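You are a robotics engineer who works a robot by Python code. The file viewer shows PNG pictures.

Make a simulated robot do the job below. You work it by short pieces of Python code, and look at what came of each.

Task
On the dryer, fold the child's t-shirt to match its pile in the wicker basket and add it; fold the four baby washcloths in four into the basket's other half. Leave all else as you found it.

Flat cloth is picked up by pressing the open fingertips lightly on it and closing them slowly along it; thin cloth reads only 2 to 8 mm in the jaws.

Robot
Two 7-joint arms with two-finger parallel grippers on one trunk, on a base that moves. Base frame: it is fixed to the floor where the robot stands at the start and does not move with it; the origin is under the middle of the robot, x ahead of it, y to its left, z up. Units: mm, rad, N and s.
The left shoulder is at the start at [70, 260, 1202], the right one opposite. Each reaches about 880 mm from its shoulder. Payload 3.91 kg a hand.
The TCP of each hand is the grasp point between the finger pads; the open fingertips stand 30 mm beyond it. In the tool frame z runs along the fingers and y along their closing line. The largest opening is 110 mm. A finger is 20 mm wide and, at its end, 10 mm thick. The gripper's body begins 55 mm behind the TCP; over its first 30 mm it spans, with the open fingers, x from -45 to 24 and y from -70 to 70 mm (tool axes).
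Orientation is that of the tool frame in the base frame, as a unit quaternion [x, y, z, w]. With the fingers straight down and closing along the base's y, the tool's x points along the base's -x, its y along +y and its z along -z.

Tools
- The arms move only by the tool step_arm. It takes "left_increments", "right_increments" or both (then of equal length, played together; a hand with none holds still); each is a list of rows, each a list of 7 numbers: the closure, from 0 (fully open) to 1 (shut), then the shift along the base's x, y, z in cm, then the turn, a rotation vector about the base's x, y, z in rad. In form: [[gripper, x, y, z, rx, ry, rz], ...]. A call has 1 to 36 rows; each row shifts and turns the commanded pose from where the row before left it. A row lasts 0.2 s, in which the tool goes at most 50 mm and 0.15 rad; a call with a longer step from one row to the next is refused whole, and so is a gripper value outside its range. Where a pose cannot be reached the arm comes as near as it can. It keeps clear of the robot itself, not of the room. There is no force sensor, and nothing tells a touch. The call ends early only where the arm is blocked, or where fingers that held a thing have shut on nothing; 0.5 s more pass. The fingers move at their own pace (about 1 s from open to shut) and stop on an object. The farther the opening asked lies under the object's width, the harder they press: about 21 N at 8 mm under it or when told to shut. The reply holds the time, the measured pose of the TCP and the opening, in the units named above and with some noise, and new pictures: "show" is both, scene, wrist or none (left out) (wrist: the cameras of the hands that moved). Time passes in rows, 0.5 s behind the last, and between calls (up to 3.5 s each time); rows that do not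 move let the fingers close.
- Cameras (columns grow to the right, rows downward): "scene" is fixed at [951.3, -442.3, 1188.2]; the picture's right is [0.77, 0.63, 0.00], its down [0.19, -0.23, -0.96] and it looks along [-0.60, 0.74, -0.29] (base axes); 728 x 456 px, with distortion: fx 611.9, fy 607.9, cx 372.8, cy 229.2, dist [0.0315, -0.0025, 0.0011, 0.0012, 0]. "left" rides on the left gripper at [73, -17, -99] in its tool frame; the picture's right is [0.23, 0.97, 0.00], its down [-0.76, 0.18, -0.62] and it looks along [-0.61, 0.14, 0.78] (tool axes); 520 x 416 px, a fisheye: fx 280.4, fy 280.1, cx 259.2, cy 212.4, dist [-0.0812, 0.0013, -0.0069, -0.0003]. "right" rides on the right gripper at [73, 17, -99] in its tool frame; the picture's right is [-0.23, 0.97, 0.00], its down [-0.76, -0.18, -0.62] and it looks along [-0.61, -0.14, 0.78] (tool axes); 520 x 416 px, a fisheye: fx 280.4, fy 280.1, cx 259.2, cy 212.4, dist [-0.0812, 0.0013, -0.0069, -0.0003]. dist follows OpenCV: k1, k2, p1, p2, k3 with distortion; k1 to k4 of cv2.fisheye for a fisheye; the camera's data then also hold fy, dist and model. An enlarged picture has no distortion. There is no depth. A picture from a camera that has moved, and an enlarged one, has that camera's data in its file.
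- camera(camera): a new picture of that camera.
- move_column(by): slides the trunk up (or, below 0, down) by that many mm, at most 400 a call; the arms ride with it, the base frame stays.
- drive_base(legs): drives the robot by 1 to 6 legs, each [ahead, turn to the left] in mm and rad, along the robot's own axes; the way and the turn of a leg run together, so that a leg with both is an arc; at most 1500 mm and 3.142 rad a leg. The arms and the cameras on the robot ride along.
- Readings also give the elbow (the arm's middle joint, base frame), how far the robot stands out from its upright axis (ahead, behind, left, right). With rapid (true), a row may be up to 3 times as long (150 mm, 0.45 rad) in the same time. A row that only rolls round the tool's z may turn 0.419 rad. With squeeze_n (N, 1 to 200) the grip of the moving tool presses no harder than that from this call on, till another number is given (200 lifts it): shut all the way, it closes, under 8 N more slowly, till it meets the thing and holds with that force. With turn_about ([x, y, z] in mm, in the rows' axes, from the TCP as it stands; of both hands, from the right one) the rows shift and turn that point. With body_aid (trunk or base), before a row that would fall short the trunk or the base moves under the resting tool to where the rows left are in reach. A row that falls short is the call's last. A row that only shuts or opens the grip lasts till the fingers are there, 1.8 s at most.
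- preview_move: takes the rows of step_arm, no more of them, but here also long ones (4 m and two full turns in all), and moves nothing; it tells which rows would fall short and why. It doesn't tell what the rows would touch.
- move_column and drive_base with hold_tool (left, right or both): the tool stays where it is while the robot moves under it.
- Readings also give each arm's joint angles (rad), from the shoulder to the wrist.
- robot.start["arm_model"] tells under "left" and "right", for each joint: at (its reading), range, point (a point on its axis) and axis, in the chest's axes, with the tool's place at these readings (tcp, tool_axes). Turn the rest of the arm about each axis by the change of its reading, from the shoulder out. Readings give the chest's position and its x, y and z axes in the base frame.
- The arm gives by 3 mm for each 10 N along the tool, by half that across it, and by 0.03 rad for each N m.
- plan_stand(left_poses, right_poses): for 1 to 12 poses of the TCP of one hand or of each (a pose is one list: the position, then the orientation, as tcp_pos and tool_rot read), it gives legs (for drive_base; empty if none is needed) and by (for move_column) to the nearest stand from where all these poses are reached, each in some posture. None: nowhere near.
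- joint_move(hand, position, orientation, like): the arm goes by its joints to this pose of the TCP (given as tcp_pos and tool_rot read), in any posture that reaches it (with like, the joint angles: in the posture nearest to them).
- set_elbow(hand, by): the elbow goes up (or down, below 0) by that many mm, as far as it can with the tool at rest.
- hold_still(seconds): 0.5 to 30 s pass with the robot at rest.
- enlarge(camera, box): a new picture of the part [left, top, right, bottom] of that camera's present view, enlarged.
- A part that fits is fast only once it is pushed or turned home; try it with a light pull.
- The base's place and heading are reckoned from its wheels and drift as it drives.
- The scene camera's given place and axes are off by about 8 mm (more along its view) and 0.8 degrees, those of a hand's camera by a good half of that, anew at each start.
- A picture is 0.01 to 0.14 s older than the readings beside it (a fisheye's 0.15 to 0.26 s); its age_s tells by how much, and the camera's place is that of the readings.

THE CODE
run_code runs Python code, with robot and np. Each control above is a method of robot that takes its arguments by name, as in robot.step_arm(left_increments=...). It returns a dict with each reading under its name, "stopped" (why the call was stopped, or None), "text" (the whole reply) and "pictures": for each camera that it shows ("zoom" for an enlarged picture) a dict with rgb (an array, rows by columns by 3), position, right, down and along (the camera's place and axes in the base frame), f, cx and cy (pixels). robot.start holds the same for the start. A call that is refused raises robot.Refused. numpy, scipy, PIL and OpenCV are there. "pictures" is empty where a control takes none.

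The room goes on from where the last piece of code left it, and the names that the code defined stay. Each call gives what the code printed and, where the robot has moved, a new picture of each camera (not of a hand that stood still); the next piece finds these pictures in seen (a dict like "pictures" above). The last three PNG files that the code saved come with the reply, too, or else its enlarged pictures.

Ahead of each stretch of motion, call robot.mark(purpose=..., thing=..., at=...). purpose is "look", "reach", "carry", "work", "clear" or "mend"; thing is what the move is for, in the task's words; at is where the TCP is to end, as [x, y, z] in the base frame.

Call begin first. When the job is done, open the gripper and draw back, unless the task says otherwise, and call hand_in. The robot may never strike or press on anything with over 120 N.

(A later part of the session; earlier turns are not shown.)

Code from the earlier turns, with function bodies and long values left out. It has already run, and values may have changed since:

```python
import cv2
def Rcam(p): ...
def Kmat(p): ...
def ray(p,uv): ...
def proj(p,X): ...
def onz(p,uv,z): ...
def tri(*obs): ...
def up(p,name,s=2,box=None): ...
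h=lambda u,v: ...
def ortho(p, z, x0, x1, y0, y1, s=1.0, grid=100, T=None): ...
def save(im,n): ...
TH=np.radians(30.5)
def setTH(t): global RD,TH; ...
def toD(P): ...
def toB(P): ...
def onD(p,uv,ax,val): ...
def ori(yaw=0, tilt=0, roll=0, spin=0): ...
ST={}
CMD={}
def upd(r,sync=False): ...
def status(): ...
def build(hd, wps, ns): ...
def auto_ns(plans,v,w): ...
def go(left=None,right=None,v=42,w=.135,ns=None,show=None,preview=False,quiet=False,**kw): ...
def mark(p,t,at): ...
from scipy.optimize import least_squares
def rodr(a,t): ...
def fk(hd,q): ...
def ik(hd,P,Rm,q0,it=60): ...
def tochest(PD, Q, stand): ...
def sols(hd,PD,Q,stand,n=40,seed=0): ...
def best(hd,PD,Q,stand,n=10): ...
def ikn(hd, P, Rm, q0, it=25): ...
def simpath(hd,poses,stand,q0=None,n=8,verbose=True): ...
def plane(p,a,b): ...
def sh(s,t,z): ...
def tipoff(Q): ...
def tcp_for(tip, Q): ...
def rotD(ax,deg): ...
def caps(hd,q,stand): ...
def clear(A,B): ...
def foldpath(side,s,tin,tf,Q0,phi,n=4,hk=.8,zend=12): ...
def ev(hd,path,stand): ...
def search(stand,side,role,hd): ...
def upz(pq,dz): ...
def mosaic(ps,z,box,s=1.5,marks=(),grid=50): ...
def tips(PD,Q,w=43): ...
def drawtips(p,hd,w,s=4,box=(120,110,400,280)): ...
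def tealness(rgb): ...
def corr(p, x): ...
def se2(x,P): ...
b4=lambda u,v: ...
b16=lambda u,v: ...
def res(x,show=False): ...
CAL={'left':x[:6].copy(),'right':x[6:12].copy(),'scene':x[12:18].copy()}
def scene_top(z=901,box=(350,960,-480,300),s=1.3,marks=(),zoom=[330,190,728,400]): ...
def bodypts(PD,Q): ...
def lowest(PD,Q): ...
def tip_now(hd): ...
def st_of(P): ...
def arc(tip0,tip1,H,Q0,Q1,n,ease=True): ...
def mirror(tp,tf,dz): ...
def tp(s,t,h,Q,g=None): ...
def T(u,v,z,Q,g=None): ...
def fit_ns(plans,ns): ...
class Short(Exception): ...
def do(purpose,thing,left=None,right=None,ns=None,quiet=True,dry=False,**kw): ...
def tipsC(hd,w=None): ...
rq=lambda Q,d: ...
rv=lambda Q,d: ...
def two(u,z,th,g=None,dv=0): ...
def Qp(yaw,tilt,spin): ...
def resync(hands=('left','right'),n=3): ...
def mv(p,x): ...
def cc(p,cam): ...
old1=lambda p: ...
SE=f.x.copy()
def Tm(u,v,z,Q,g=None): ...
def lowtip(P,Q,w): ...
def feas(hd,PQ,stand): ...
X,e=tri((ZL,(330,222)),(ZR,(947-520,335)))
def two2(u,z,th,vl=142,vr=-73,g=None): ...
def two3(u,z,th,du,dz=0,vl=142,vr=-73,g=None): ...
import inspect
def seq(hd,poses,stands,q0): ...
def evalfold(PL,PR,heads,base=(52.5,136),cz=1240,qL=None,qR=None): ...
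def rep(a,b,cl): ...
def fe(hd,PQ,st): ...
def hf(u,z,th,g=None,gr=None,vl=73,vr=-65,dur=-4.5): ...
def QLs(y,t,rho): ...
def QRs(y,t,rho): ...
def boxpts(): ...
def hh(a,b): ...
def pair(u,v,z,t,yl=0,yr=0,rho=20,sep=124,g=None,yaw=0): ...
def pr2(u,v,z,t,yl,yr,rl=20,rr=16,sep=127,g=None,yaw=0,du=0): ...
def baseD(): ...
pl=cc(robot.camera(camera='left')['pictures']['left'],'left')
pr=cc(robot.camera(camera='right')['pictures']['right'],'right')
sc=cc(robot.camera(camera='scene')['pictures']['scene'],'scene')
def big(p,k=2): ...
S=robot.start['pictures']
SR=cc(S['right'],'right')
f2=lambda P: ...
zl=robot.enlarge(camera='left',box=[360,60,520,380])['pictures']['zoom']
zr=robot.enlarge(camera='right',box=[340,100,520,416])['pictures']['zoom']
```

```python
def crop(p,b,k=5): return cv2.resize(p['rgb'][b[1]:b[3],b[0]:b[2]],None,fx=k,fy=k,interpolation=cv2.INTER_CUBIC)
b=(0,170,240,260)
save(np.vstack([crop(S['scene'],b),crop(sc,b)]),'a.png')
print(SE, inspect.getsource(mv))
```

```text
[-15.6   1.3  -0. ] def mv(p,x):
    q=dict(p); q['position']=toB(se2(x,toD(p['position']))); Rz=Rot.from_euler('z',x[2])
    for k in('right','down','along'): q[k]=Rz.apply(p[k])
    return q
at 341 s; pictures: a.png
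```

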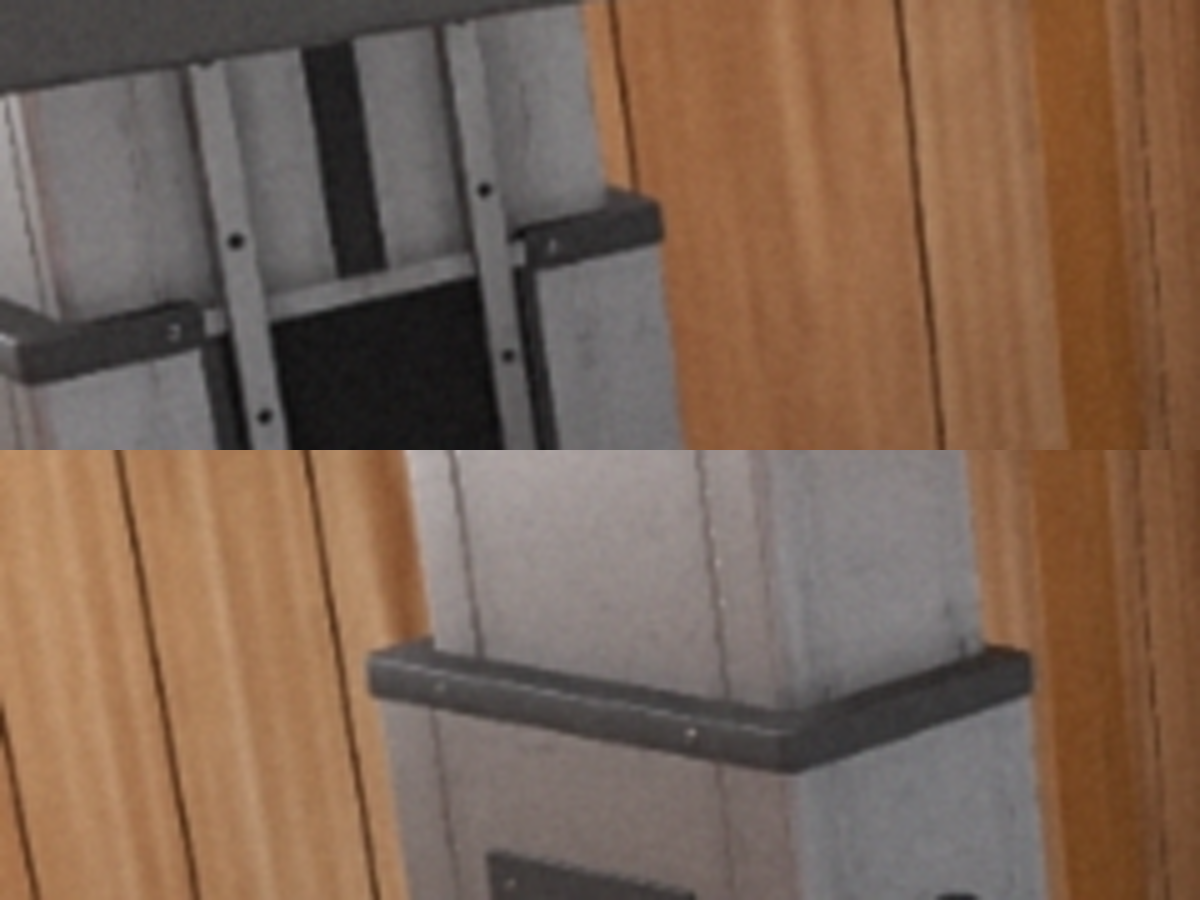

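```python
S0=corr(S['scene'],CAL['scene'])
def bandpts(x,pose):
    z,a,b,w=x; c,s=np.cos(pose[2]),np.sin(pose[2]); P=np.array([[a,-w],[a,w],[-b,w],[-b,-w]])
    return np.c_[P@np.array([[c,s],[-s,c]])+pose[:2],[z]*4]
o0=np.array([[4.4,246.8],[132.4,218]])-.4; o1=np.array([[206.2,218],[74.4,218.8],[159,234.4]])-.4
def rs(x):
    A=bandpts(x[:4],np.array([0,0,-TH]))[[0,1]]; B=bandpts(x[:4],np.array([x[4],x[5],x[6]]))[[0,2,3]]
    return np.r_[(proj(S0,toB(A))-o0).ravel(),(proj(S0,toB(B))-o1).ravel()]
o=least_squares(rs,[840,60,60,90,70,220,1.25]); print(o.x[:6].round(1),np.degrees(o.x[6]),o.fun.round(1))
S1=corr(robot.camera(camera='scene')['pictures']['scene'],CAL['scene'])
print('dryer front edge, start frame',onD(S1,[[345,205],[300,258],[240,335],[170,430]],2,897).round())
print('counter corner start frame', onD(S1,[[217,152]],2,925).round())
```

```text
[884.8 -65.7 176.8 104.5  46.4 242.7] 72.58662463171181 [-0.1 -0.5  0.1  0.6  0.1  0.2 -0.1 -0.1  0.  -0.2]
dryer front edge, start frame [[ 364.  237.  897.]
 [ 370.  -67.  897.]
 [ 381. -308.  897.]
 [ 391. -470.  897.]]
counter corner start frame [[-55. 605. 925.]]
at 341 s; pictures: none, as the robot has not moved
```

```python
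allp={k:v for k,v in globals().items() if isinstance(v,dict) and 'rgb' in v}
for k,v in list(globals().items()):
    if isinstance(v,dict) and not k.startswith('_'):
        for k2,v2 in v.items():
            if isinstance(v2,dict) and 'rgb' in v2: allp[k+'.'+str(k2)]=v2
X=toB(np.array([[130,510,50],[300,400,50],[200,450,50.]]))
hits=[]
for k,p in allp.items():
    try:
        uv=proj(p,X); h_,w_=p['rgb'].shape[:2]; ok=(uv[:,0]>0)&(uv[:,0]<w_)&(uv[:,1]>0)&(uv[:,1]<h_)
        if ok.any() and toD(p['position'])[1]>-700: print(k,toD(p['position']).round(),uv.round().tolist()); hits.append(k)
    except Exception as e: print(k,e)
```

```text
Traceback (most recent call last):
  File "code145", line 4, in <module>
    for k2,v2 in v.items():
                 ~~~~~~~^^
RuntimeError: dictionary changed size during iteration
at 341 s; pictures: none, as the robot has not moved
```

```python
G=dict(globals()); allp2={}
for k,v in G.items():
    if k in('allp','G') or not isinstance(v,dict) or k.startswith('_'): continue
    if 'rgb' in v: allp2[k]=v
    else:
        for k2,v2 in list(v.items()):
            if isinstance(v2,dict) and 'rgb' in v2: allp2[k+'.'+str(k2)]=v2
X=toB(np.array([[130,510,50],[300,400,50],[200,450,50.]]))
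hits=[]
for k,p in allp2.items():
    try:
        uv=proj(p,X); h_,w_=p['rgb'].shape[:2]; ok=(uv[:,0]>0)&(uv[:,0]<w_)&(uv[:,1]>0)&(uv[:,1]<h_)
        if ok.any() and toD(p['position'])[1]>-700: print(k,toD(p['position']).round(),uv.round().tolist()); hits.append(k)
    except Exception as e: print(k,e)
```

```text
seen.right [ 300.  675. 1313.] [[315.0, 344.0], [351.0, 365.0], [330.0, 356.0]]
seen.left [  57.  724. 1312.] [[189.0, 347.0], [232.0, 354.0], [208.0, 353.0]]
v.ZW [ 533.  318. 1284.] [[123.0, 172.0], [74.0, 233.0], [98.0, 197.0]]
v.ZS [ 378.  -22. 1327.] [[339.0, -2.0], [294.0, 97.0], [314.0, 44.0]]
v.ZW1 [ 431.  430. 1215.] [[465.0, 104.0], [386.0, 161.0], [426.0, 124.0]]
v.ZW2 [ 431.  430. 1215.] [[116.0, 30.0], [48.0, 79.0], [83.0, 48.0]]
v.ZS2 [ 372.   63. 1258.] [[487.0, 49.0], [434.0, 121.0], [459.0, 80.0]]
v.Lc [ 631.  178. 1218.] [[255.0, 298.0], [246.0, 258.0], [254.0, 280.0]]
v.ZL [  61.  723. 1308.] [[225.0, 327.0], [247.0, 329.0], [235.0, 330.0]]
v.ZR [ 302.  672. 1315.] [[287.0, 322.0], [308.0, 339.0], [295.0, 330.0]]
v.Rc [ 629. -154. 1225.] [[119.0, 158.0], [151.0, 142.0], [133.0, 153.0]]
v.ZW3 [ 405.  525. 1276.] [[11.0, 419.0], [31.0, 452.0], [18.0, 435.0]]
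v.ZLa [ 161.  643. 1269.] [[-59.0, 245.0], [1.0, 187.0], [-29.0, 223.0]]
v.ZG [ 601. -174. 1271.] [[2.0, 387.0], [26.0, 373.0], [14.0, 383.0]]
v.pl [  61.  723. 1308.] [[189.0, 348.0], [232.0, 355.0], [208.0, 354.0]]
v.pr [ 302.  672. 1315.] [[316.0, 341.0], [351.0, 363.0], [330.0, 353.0]]
v.zl [  57.  724. 1312.] [[225.0, 327.0], [246.0, 329.0], [235.0, 329.0]]
v.zr [ 300.  675. 1313.] [[287.0, 324.0], [308.0, 341.0], [295.0, 332.0]]
v.seen.right [ 300.  675. 1313.] [[315.0, 344.0], [351.0, 365.0], [330.0, 356.0]]
v.seen.left [  57.  724. 1312.] [[189.0, 347.0], [232.0, 354.0], [208.0, 353.0]]
v.S2.right [ 372.   63. 1258.] [[365.0, 2.0], [339.0, 27.0], [351.0, 10.0]]
v.S2.left [ 431.  430. 1215.] [[314.0, -11.0], [269.0, 4.0], [292.0, -7.0]]
v.S3.right [ 884.  129. 1108.] [[143.0, 291.0], [174.0, 275.0], [158.0, 286.0]]
v.S3.left [ 599.  274. 1102.] [[304.0, 352.0], [274.0, 319.0], [293.0, 336.0]]
ZW [ 533.  318. 1284.] [[123.0, 172.0], [74.0, 233.0], [98.0, 197.0]]
ZS [ 378.  -22. 1327.] [[339.0, -2.0], [294.0, 97.0], [314.0, 44.0]]
S2.right [ 372.   63. 1258.] [[365.0, 2.0], [339.0, 27.0], [351.0, 10.0]]
S2.left [ 431.  430. 1215.] [[314.0, -11.0], [269.0, 4.0], [292.0, -7.0]]
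ZW1 [ 431.  430. 1215.] [[465.0, 104.0], [386.0, 161.0], [426.0, 124.0]]
ZW2 [ 431.  430. 1215.] [[116.0, 30.0], [48.0, 79.0], [83.0, 48.0]]
ZS2 [ 372.   63. 1258.] [[487.0, 49.0], [434.0, 121.0], [459.0, 80.0]]
S3.right [ 884.  129. 1108.] [[143.0, 291.0], [174.0, 275.0], [158.0, 286.0]]
S3.left [ 599.  274. 1102.] [[304.0, 352.0], [274.0, 319.0], [293.0, 336.0]]
Lc [ 631.  178. 1218.] [[255.0, 298.0], [246.0, 258.0], [254.0, 280.0]]
ZL [  61.  723. 1308.] [[225.0, 327.0], [247.0, 329.0], [235.0, 330.0]]
ZR [ 302.  672. 1315.] [[287.0, 322.0], [308.0, 339.0], [295.0, 330.0]]
Rc [ 629. -154. 1225.] [[119.0, 158.0], [151.0, 142.0], [133.0, 153.0]]
ZW3 [ 405.  525. 1276.] [[11.0, 419.0], [31.0, 452.0], [18.0, 435.0]]
ZLa [ 161.  643. 1269.] [[-59.0, 245.0], [1.0, 187.0], [-29.0, 223.0]]
ZG [ 601. -174. 1271.] [[2.0, 387.0], [26.0, 373.0], [14.0, 383.0]]
pl [  61.  723. 1308.] [[189.0, 348.0], [232.0, 355.0], [208.0, 354.0]]
pr [ 302.  672. 1315.] [[316.0, 341.0], [351.0, 363.0], [330.0, 353.0]]
zl [  57.  724. 1312.] [[225.0, 327.0], [246.0, 329.0], [235.0, 329.0]]
zr [ 300.  675. 1313.] [[287.0, 324.0], [308.0, 341.0], [295.0, 332.0]]
at 341 s; pictures: none, as the robot has not moved
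```

```python
def mk(p):
    im=p['rgb'].copy(); 
    for uv in proj(p,X): cv2.circle(im,tuple(int(x) for x in np.clip(uv,-999,999)),4,(255,0,255),1)
    return cv2.copyMakeBorder(im,0,520-im.shape[0],0,0,cv2.BORDER_CONSTANT)
save(np.hstack([mk(G['ZW']),mk(G['ZW1']),mk(G['ZW2'])]),'a.png')
save(np.hstack([mk(G['ZS']),mk(G['ZS2']),mk(G['ZLa'])]),'b.png')
```

```text
at 341 s; pictures: a.png, b.png
```

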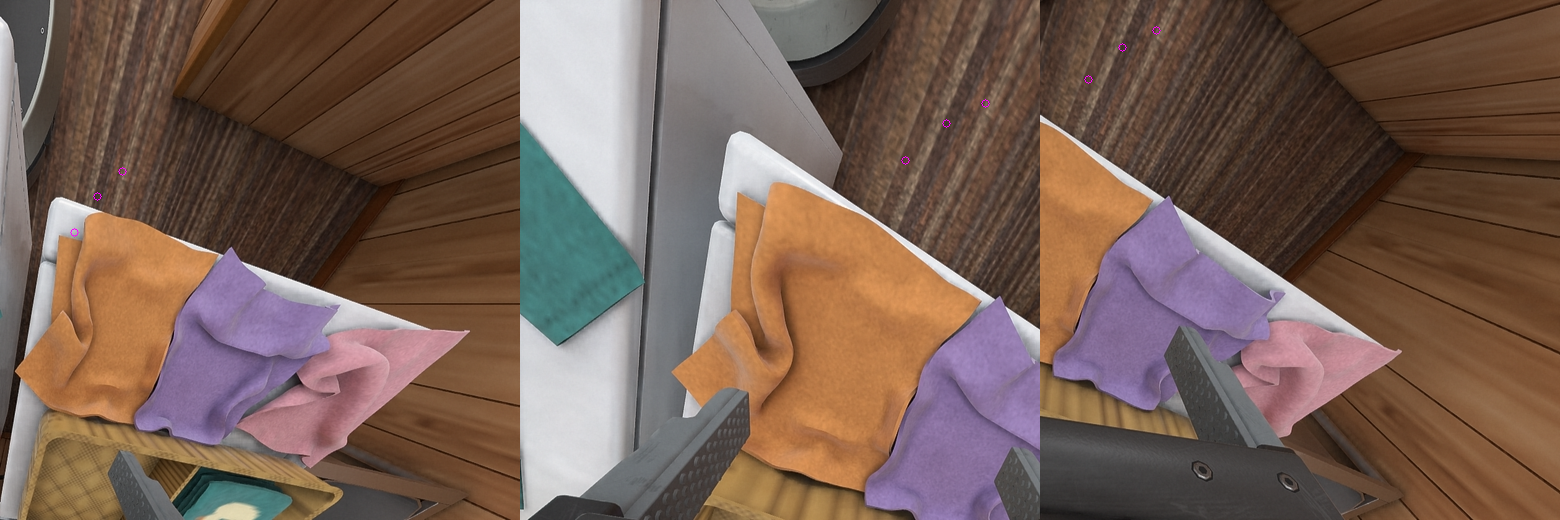

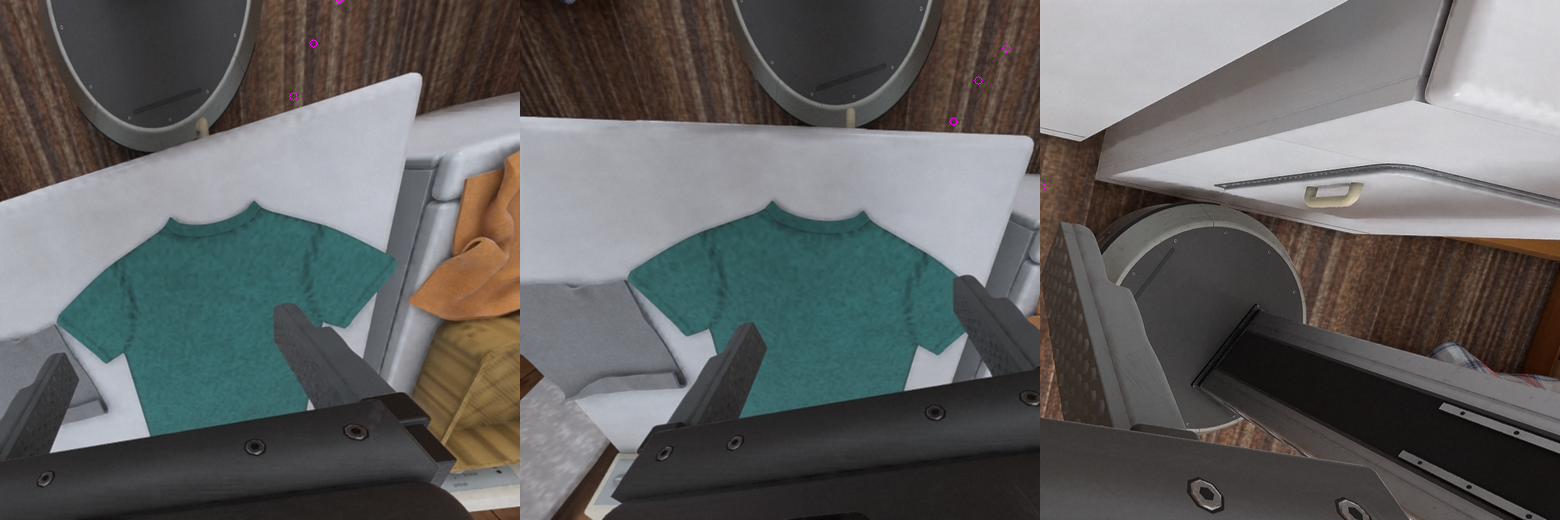

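```python
u0,v0,h0=baseD()
legs=[[0,float(np.radians(93-h0))],[90,float(np.radians(-27))],[0,float(np.radians(22-66))]]
r=robot.drive_base(legs=legs); upd(r,True); print(r['stopped']); resync(); status()
pl=cc(robot.camera(camera='left')['pictures']['left'],'left')
pr=cc(robot.camera(camera='right')['pictures']['right'],'right')
save(mosaic([pl,pr],985,(550,1050,250,950),1.15,grid=50),'a.png')
```

```text
stopped in leg 1: the robot was blocked (the scanner: something stands in the base's way); the commanded pose is now the measured one
left resync shift [0.8 0.9 0.8] 0.002
right resync shift [-1.2  1.6 -0.4] 0.002
left D [ 102.9  751.2 1204.2] err [-0.8 -0.9 -0.8] rot err 0.002 w 4.3 elb [-185.  669. 1485.] q [2.27, 0.28, -1.99, 2.4, -1.14, -0.76, 0.41]
right D [ 250.3  722.5 1204.8] err [ 1.2 -1.6  0.4] rot err 0.002 w 7.4 elb [ 545.  484. 1398.] q [2.0, 0.5, -1.7, 2.3, -1.03, -0.68, -0.21]
base D [ 41.1 226.7] head 74.0 chest z 1255.5 t 343.1 stopped stopped in leg 1: the robot was blocked (the scanner: something stands in the base's way); the commanded pose is now the measured one
at 343 s; pictures: scene, right, left, a.png
```

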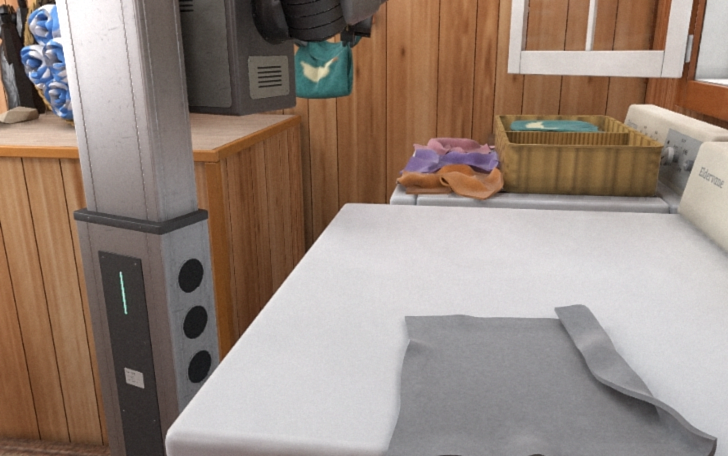

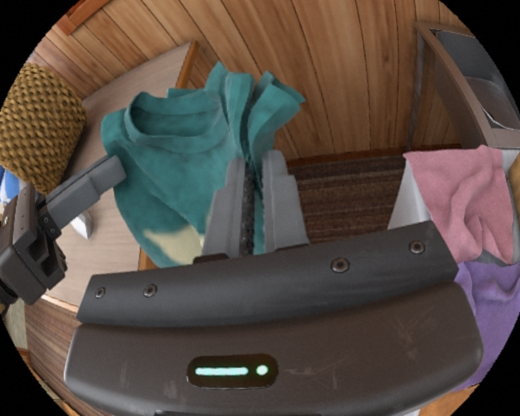

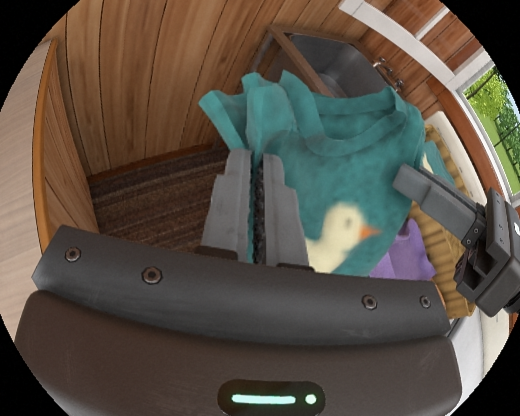

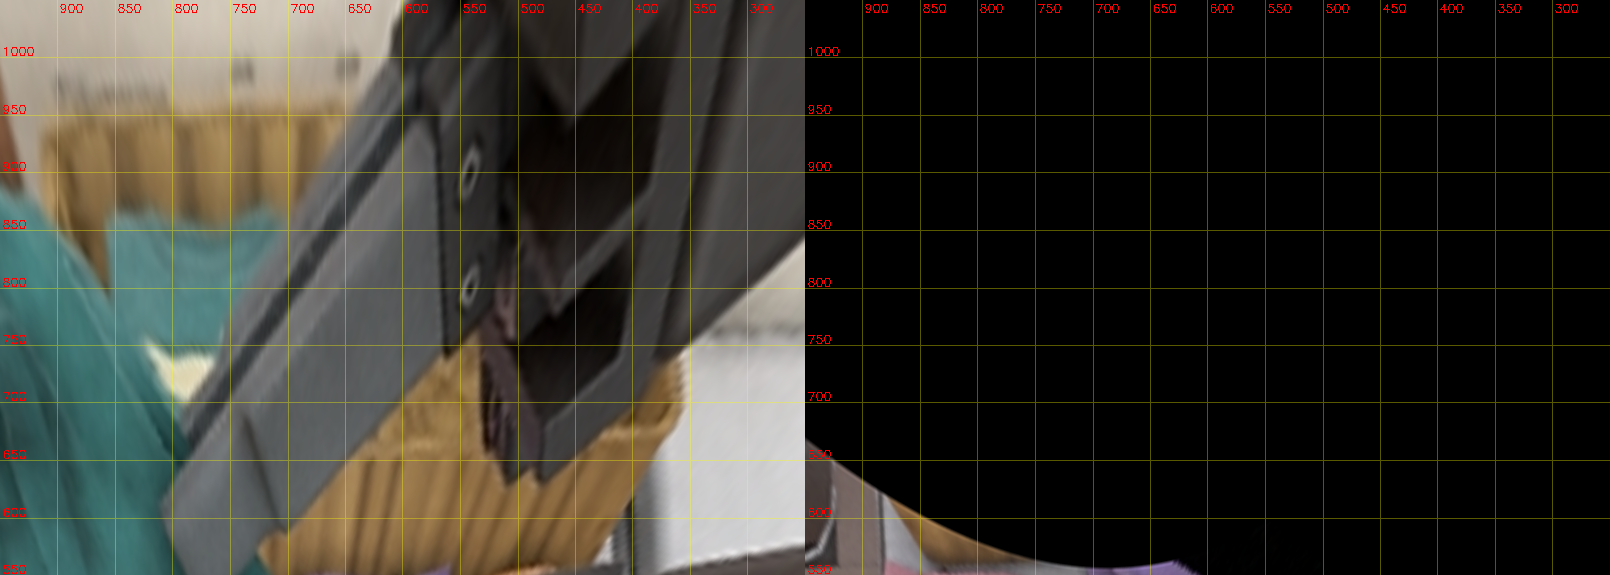

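```python
ims=[];ZZ=[]
for cam,box in[('right',[0,0,200,416]),('right',[0,60,120,330]),('left',[0,0,200,416]),('left',[0,60,120,330])]:
    try:
        z=robot.enlarge(camera=cam,box=box)['pictures']['zoom']; ZZ.append(cc(z,cam)); im=z['rgb'].copy()
        print(cam,box,z['f'],toD(z['along']).round(2))
        for P in(ST['left_elbow'],toB([-70,592,925]),toB([-70,592,1300])):
            uv=proj(ZZ[-1],P)[0]; cv2.circle(im,tuple(int(x) for x in np.clip(uv,-999,999)),6,(255,0,255),2)
        ims.append(im)
    except Exception as e: print(cam,box,e)
save(np.hstack(ims[:2]),'a.png'); save(np.hstack(ims[2:]),'b.png')
```

```text
right [0, 0, 200, 416] 121.2 [-0.3  0.3 -0.9]
right [0, 60, 120, 330] 121.2 [-0.3  0.3 -0.9]
left [0, 0, 200, 416] 121.2 [ 0.5  0.2 -0.9]
left [0, 60, 120, 330] 121.2 [ 0.5  0.2 -0.9]
at 343 s; pictures: a.png, b.png
```

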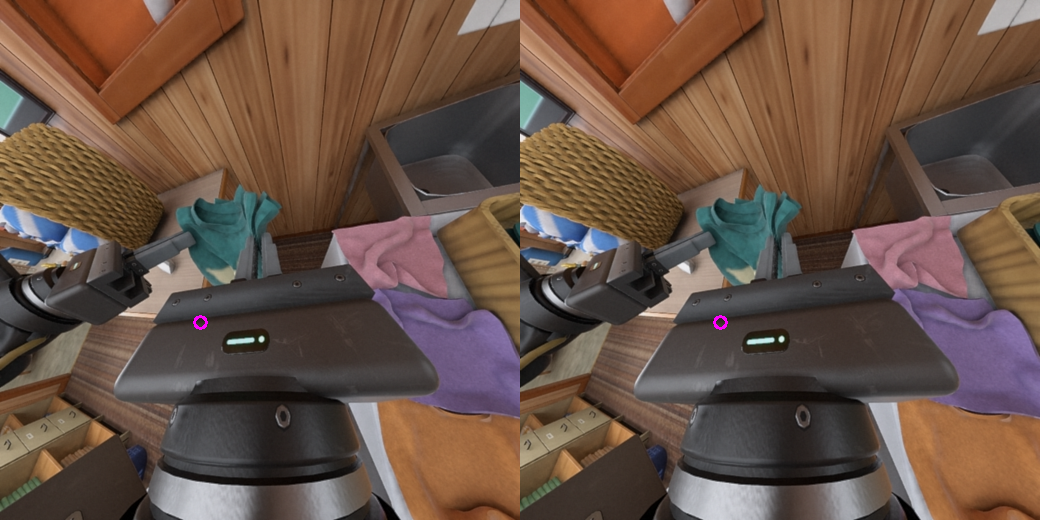

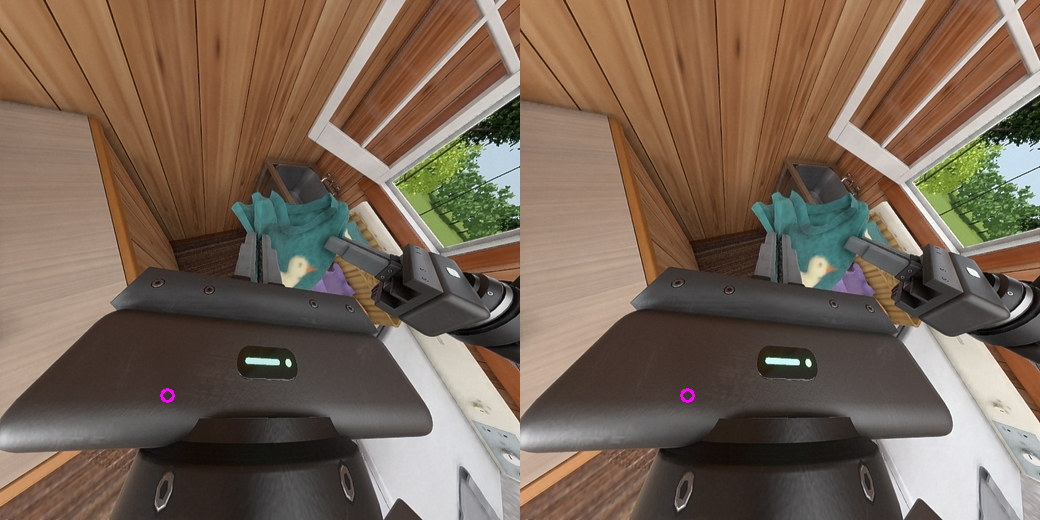

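```python
ZWc=cc(G['ZW'],'left'); ZW1c=cc(G['ZW1'],'left')
print('counter foot (start frame)',onD(ZWc,[[175,96],[186,99],[378,187]],2,0).round())
print('dryer foot',onD(ZW1c,[[321,152],[286,88]],2,0).round(), 'base rim',onD(ZW1c,[[300,85],[345,65],[375,5]],2,20).round())
o1b=np.array([[100,226],[183,201],[50,222.]])
def rs2(x):
    B=bandpts(o.x[:4],np.array(x))[[0,1,3]]; return (proj(S0,toB(B))-o1b).ravel()
o2=least_squares(rs2,[60,135,-.2]); print('earlier stand, start frame',o2.x[:2].round(),np.degrees(o2.x[2]),o2.fun.round(1))
print(toD(ST['chest position']))
```

```text
counter foot (start frame) [[ -51.  617.    0.]
 [ -55.  653.    0.]
 [ -70. 1429.    0.]]
dryer foot [[362. 255.   0.]
 [306. 140.   0.]] base rim [[288. 171.  20.]
 [211. 248.  20.]
 [108. 267.  20.]]
earlier stand, start frame [ 63. 145.] -12.570277131086746 [-0.6  1.9 -1.3 -0.3  1.8 -0.8]
[  40.8  227.1 1255.5]
at 343 s; pictures: none, as the robot has not moved
```

```python
def pose(p): return [float(x) for x in toB(p[0])]+[float(x) for x in p[1].as_quat()]
for ug in(800,825,850,875):
    a,b=pr2(ug,750,1018,56,2,20,rl=15,rr=15,yaw=2.5)
    try:
        r=robot.plan_stand(left_poses=[pose(a)],right_poses=[pose(b)]); print(ug,r['text'][:300])
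        u,v,h_=baseD()
        for d,a_ in (r.get('legs') or []):
            hm=np.radians(h_)+a_/2; ch=d*(np.sinc(a_/2/np.pi)); u+=ch*np.cos(hm); v+=ch*np.sin(hm); h_+=np.degrees(a_)
        print('   ->',round(u),round(v),round(h_,1),'gaps',round(np.hypot(u-354.5,v-236)-280),round(np.hypot(u+58.5,v-601)-280))
    except Exception as e: print(ug,e)
```

```text
800 legs: None
by: None
   -> 41 227 74.0 gaps 34 107
825 legs: None
by: None
   -> 41 227 74.0 gaps 34 107
850 legs: None
by: None
   -> 41 227 74.0 gaps 34 107
875 legs: None
by: None
   -> 41 227 74.0 gaps 34 107
at 343 s; pictures: scene
```

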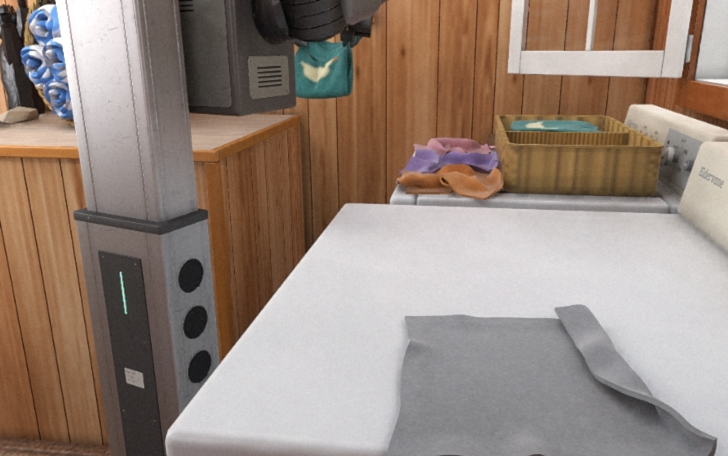

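```python
r=robot.drive_base(legs=[[-60,float(np.radians(12))]]); upd(r,True); print(r['stopped'],np.round(baseD(),1),toD(ST['chest position']))
if not r['stopped']:
    u,v,h_=baseD(); d=(297-v)/np.sin(np.radians(h_)); print('would end at',u+d*np.cos(np.radians(h_)))
    r=robot.drive_base(legs=[[float(d),0]]); upd(r,True); print(r['stopped'],np.round(baseD(),1),toD(ST['chest position']))
print(ST['left_width'],ST['right_width'])
```

```text
None [ 27.1 170.   85.9] [  31.3  169.9 1255.5]
would end at 36.161946547822886
stopped in leg 1: the robot was blocked (the scanner: something stands in the base's way); the commanded pose is now the measured one [ 29.5 193.6  85.9] [  32.   193.3 1255.5]
4.3 7.4
at 348 s; pictures: scene, right, left
```

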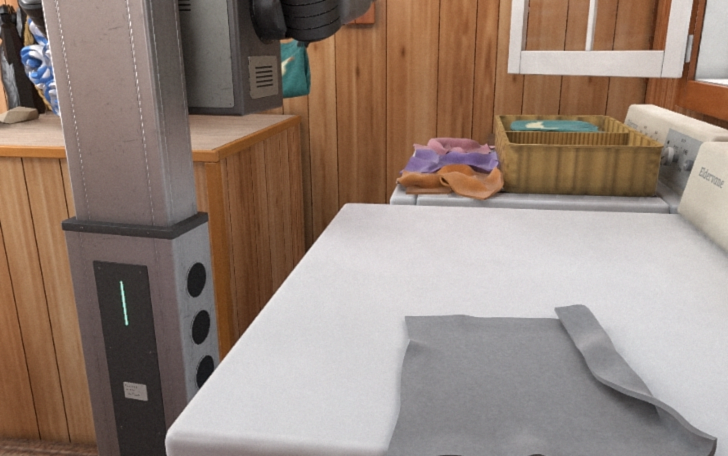

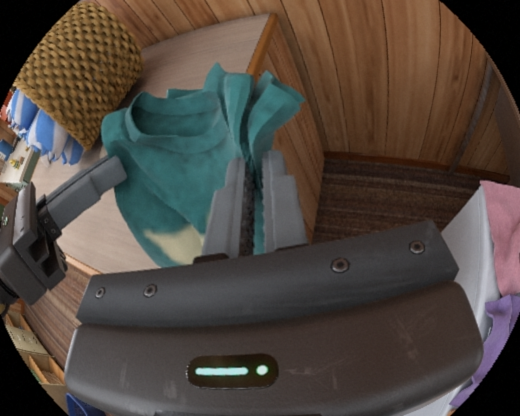

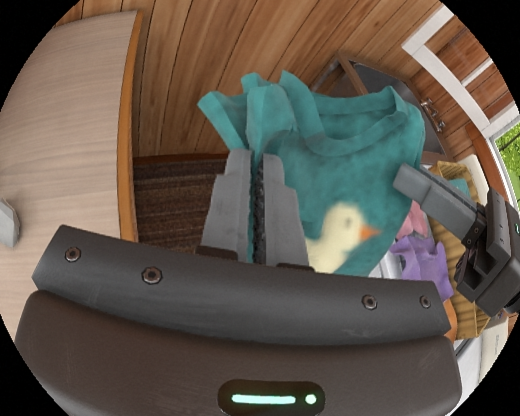

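```python
resync(); status()
zr=robot.enlarge(camera='right',box=[0,0,200,416])['pictures']['zoom']; ZR2=cc(zr,'right')
zl=robot.enlarge(camera='left',box=[0,0,200,416])['pictures']['zoom']; ZL3=cc(zl,'left')
save(np.hstack([big(zl,1.5),big(zr,1.5)]),'a.png')
save(big(ZZ[0],1.5),'b.png')
print(toD(ZR2['position']),toD(ZL3['position']),toD(ZZ[0]['position']))
```

```text
left resync shift [0.6 1.1 0.7] 0.001
right resync shift [-1.2  1.4 -0.4] 0.001
left D [ -17.9  718.7 1204.1] err [-0.6 -1.1 -0.7] rot err 0.001 w 4.3 elb [-282.  578. 1485.] q [2.27, 0.28, -1.99, 2.4, -1.14, -0.76, 0.41]
right D [ 132.1  722.  1205.1] err [ 1.2 -1.4  0.4] rot err 0.001 w 7.4 elb [ 470.  550. 1398.] q [2.0, 0.5, -1.7, 2.3, -1.03, -0.68, -0.21]
base D [ 29.5 193.6] head 85.9 chest z 1255.5 t 347.7 stopped stopped in leg 1: the robot was blocked (the scanner: something stands in the base's way); the commanded pose is now the measured one
[ 183.5  687.1 1315.5] [ -62.7  680.6 1307.9] [ 292.9  677.5 1315.2]
at 348 s; pictures: a.png, b.png
```

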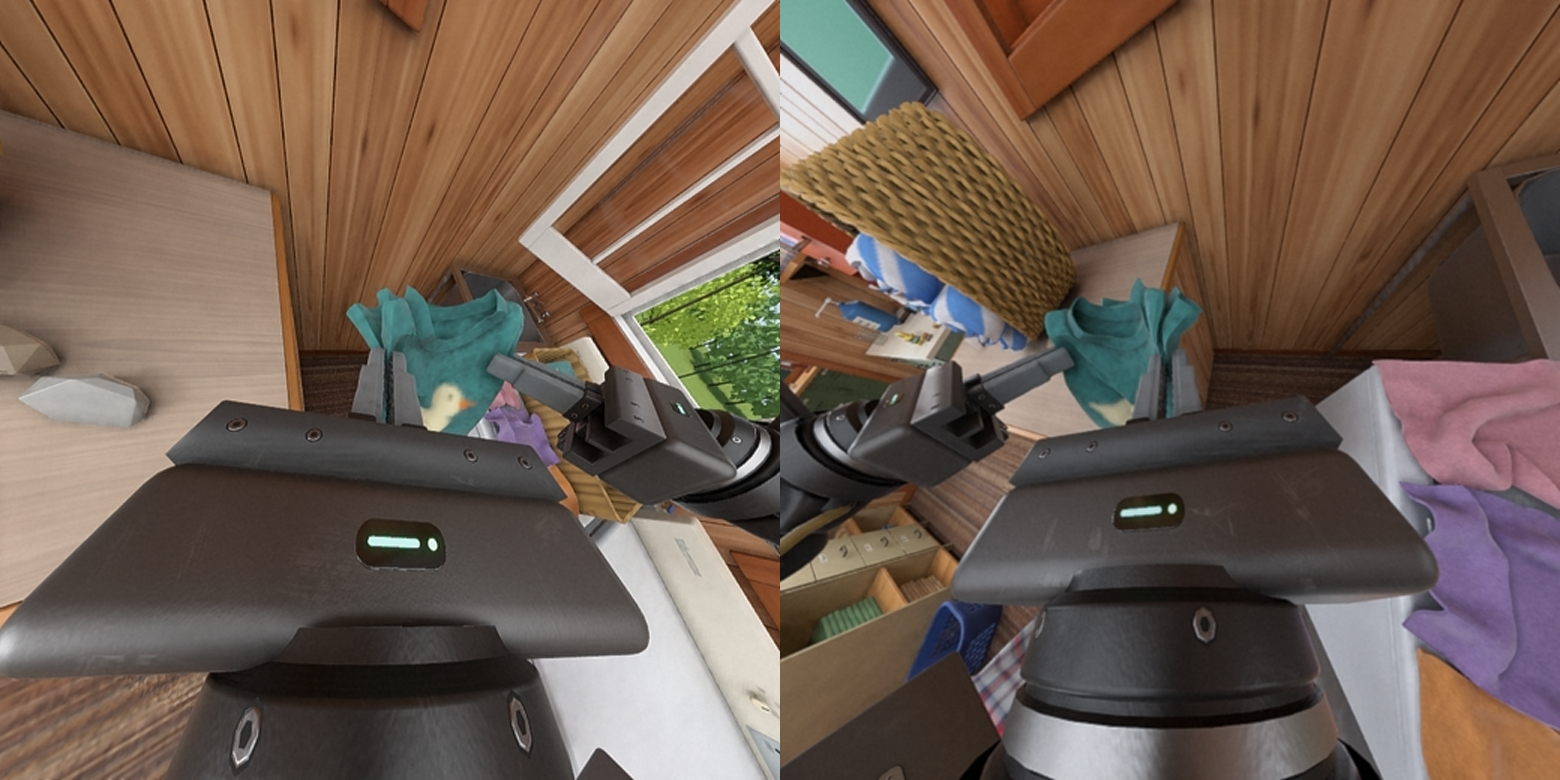

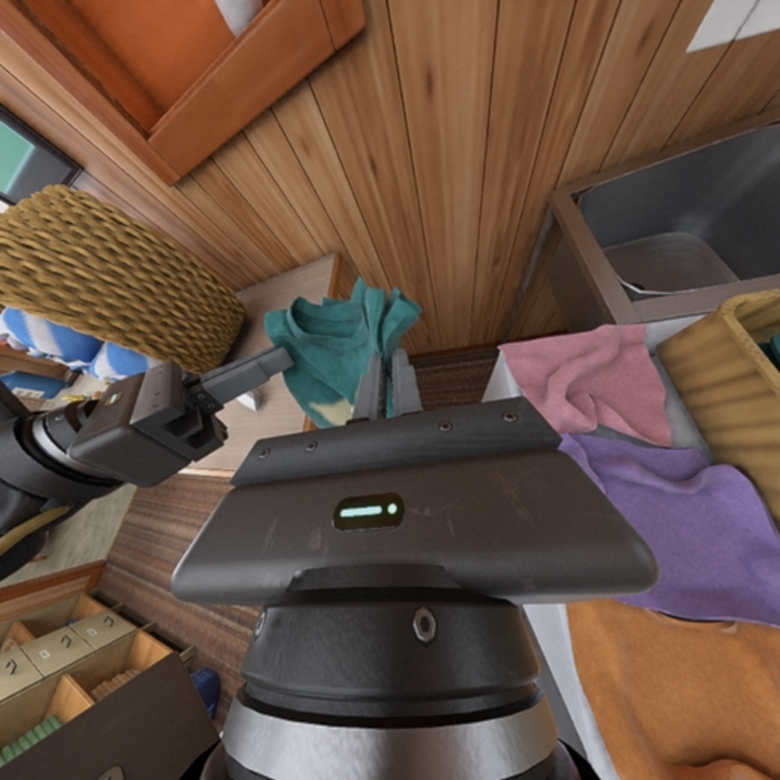

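```python
def maxreach(base,hd_,cz,t,z=1022,v0=742,rho=14):
    st=(base[0],base[1],hd_,cz); out=[]
    for hd,dv,ys in(('left',63,(0,10,20)),('right',-63,(20,30,40))):
        b_=0
        for u in range(740,900,8):
            Qf=QLs if hd=='left' else QRs
            if max(fe(hd,Tm(u,v0+dv,z,Qf(y,t,rho)),st) for y in ys)>.05: b_=u
            else: break
        out.append(b_)
    return out
for base in[(41,227),(48,256),(39,297)]:
    for t in(55,68):
        print(base,t,[(h_,maxreach(base,h_,1150,t)) for h_ in(24,28)])
for t in(55,62,68,75): print(t,round(lowest(*Tm(0,0,0,QLs(10,t,14))[:2])))
```

```text
(41, 227) 55 [(24, [796, 764]), (28, [780, 796])]
(41, 227) 68 [(24, [820, 804]), (28, [804, 836])]
(48, 256) 55 [(24, [820, 812]), (28, [796, 836])]
(48, 256) 68 [(24, [844, 844]), (28, [820, 868])]
(39, 297) 55 [(24, [828, 844]), (28, [804, 868])]
(39, 297) 68 [(24, [852, 876]), (28, [828, 892])]
55 1
62 -9
68 -17
75 -27
at 348 s; pictures: none, as the robot has not moved
```

```python
r=robot.drive_base(legs=[[64,float(np.radians(-22))]]); upd(r,True); print(r['stopped'],np.round(baseD(),1),toD(ST['chest position']))
u,v,h_=baseD()
r=robot.drive_base(legs=[[0,float(np.radians(25.5-h_))]]); upd(r,True); print(r['stopped'],np.round(baseD(),1),toD(ST['chest position']))
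resync(); status()
pl=cc(robot.camera(camera='left')['pictures']['left'],'left')
pr=cc(robot.camera(camera='right')['pictures']['right'],'right')
save(mosaic([pl,pr],985,(550,1050,250,950),1.15,grid=50),'a.png')
```

```text
None [ 48.8 252.7  63.9] [  46.8  253.2 1255.5]
None [ 49.4 252.8  24.6] [  47.2  254.  1255.5]
left resync shift [1.2 0.8 0.8] 0.002
right resync shift [-0.6  1.1 -0.5] 0.002
left D [ 485.1  549.5 1204. ] err [-1.2 -0.8 -0.8] rot err 0.002 w 4.3 elb [ 236.  713. 1484.] q [2.27, 0.28, -1.99, 2.4, -1.15, -0.75, 0.41]
right D [ 559.   418.8 1205.3] err [ 0.6 -1.1  0.5] rot err 0.002 w 7.4 elb [ 571.   40. 1398.] q [2.0, 0.5, -1.69, 2.3, -1.03, -0.68, -0.21]
base D [ 49.4 252.8] head 24.6 chest z 1255.5 t 352.3 stopped None
at 352 s; pictures: scene, right, left, a.png
```

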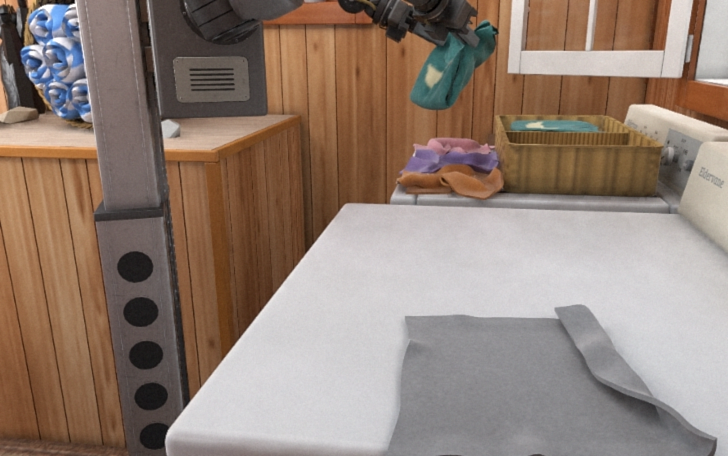

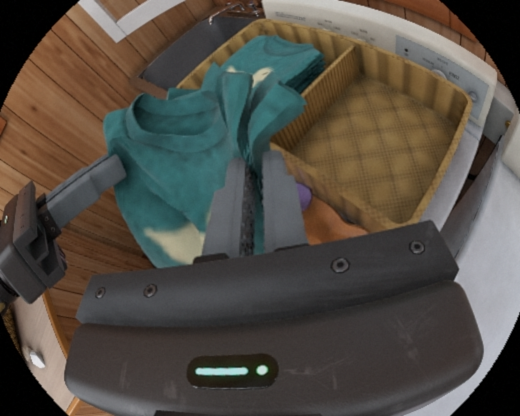

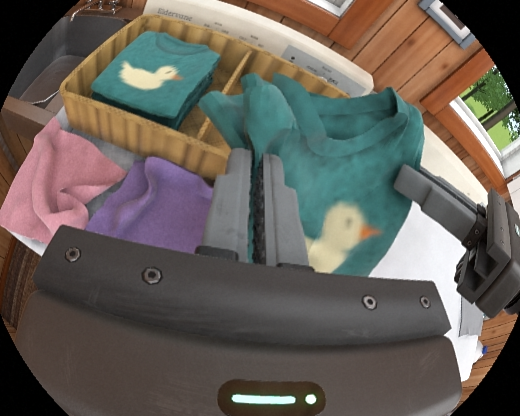

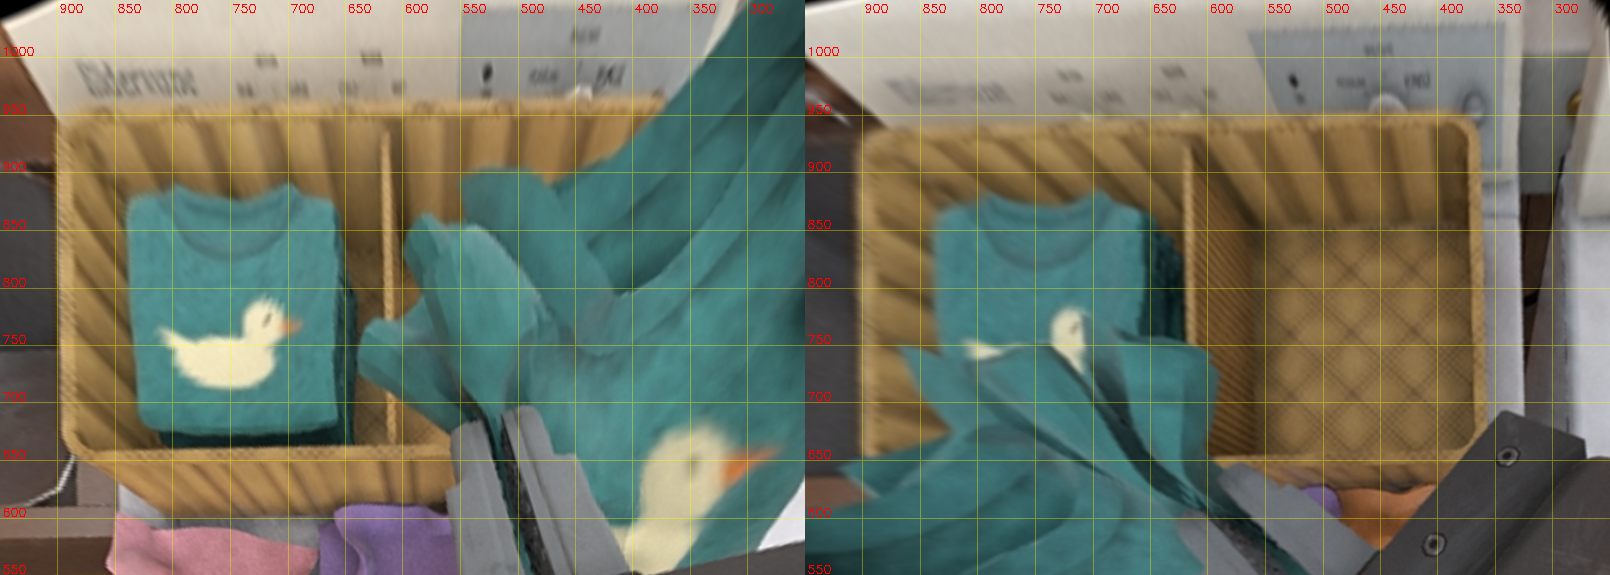

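```python
def mpt(p,x,y,z,box,s,off=0):  # pixel in a mosaic panel -> image pixel
    return proj(p,toB([box[1]-y/s,box[3]-(x-off)/s,z]))[0]
bx=(550,1050,250,950); 
for nm,a,b in[('tipL',(177,184),(990,193)),('tipR',(290,183),(1100,190)),('cornerL',(128,201),(936,213)),('cornerR',(333,203),(1141,212)),('eye',(268,320),(1071,326)),('divider back',(386,133),(1188,146)),('rim backleft',(75,122),(875,135))]:
    Xt,e=tri((pl,mpt(pl,*a,985,bx,1.15)),(pr,mpt(pr,*b,985,bx,1.15,805))); print(nm,toD(Xt).round(),e)
zl=robot.enlarge(camera='left',box=[50,5,270,185])['pictures']['zoom']; ZL=cc(zl,'left')
save(np.hstack([mosaic([ZL],z_,(620,980,580,930),2,grid=20) for z_ in(976,996)]),'a.png')
z1=robot.enlarge(camera='scene',box=[380,0,700,210])['pictures']['zoom']; save(z1['rgb'],'b.png'); z1raw=z1
```

```text
tipL [887. 794. 984.] [2.8, 2.8]
tipR [888. 697. 984.] [2.1, 2.1]
cornerL [862. 831. 992.] [2.6, 2.6]
cornerR [867. 659. 987.] [2.4, 2.4]
eye [764. 713. 991.] [1.1, 1.1]
divider back [916. 612. 994.] [2.3, 2.3]
rim backleft [919. 869. 999.] [1.6, 1.6]
at 353 s; pictures: a.png, b.png
```

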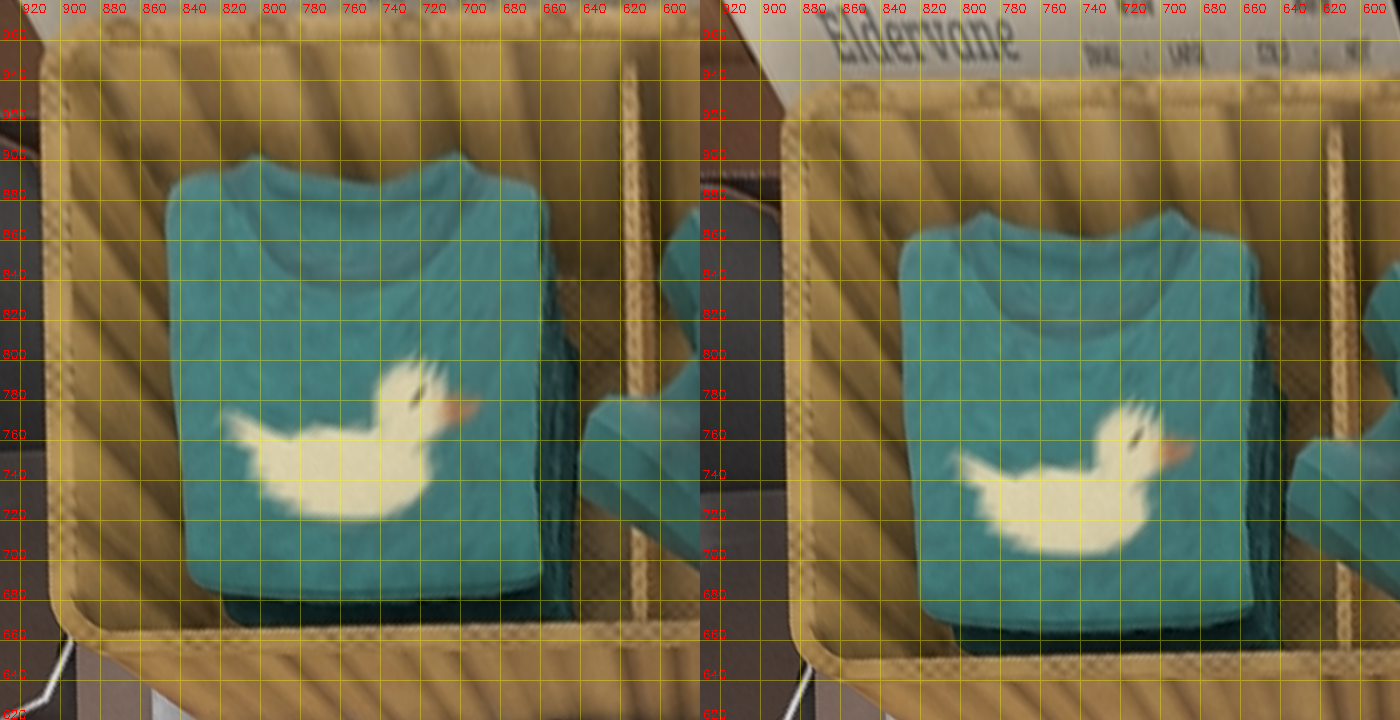

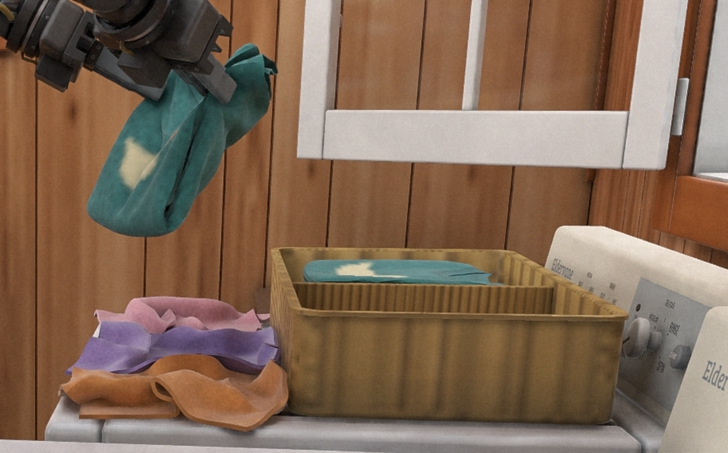

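```python
zc=robot.enlarge(camera='scene',box=[70,180,190,255])['pictures']['zoom']; save(zc['rgb'],'a.png')
zf=robot.enlarge(camera='scene',box=[400,0,560,100])['pictures']['zoom']
SE=np.array([-7.5,-16.3,0.]); 
def drawtips2(p):
    im=p['rgb'].copy()
    for hd in('left','right'):
        P,Q,g=CMD[hd]; w=ST[hd+'_width']
        for s_ in(1,-1):
            pts=[P+Q.apply([x,s_*(w/2+y),30]) for x,y in((-10,0),(10,0),(10,10),(-10,10))]
            cv2.polylines(im,[proj(p,pts).round().astype(np.int32)],True,(255,0,255),1)
    return im
save(drawtips2(cc(zf,'scene')),'b.png')
```

```text
at 353 s; pictures: a.png, b.png
```

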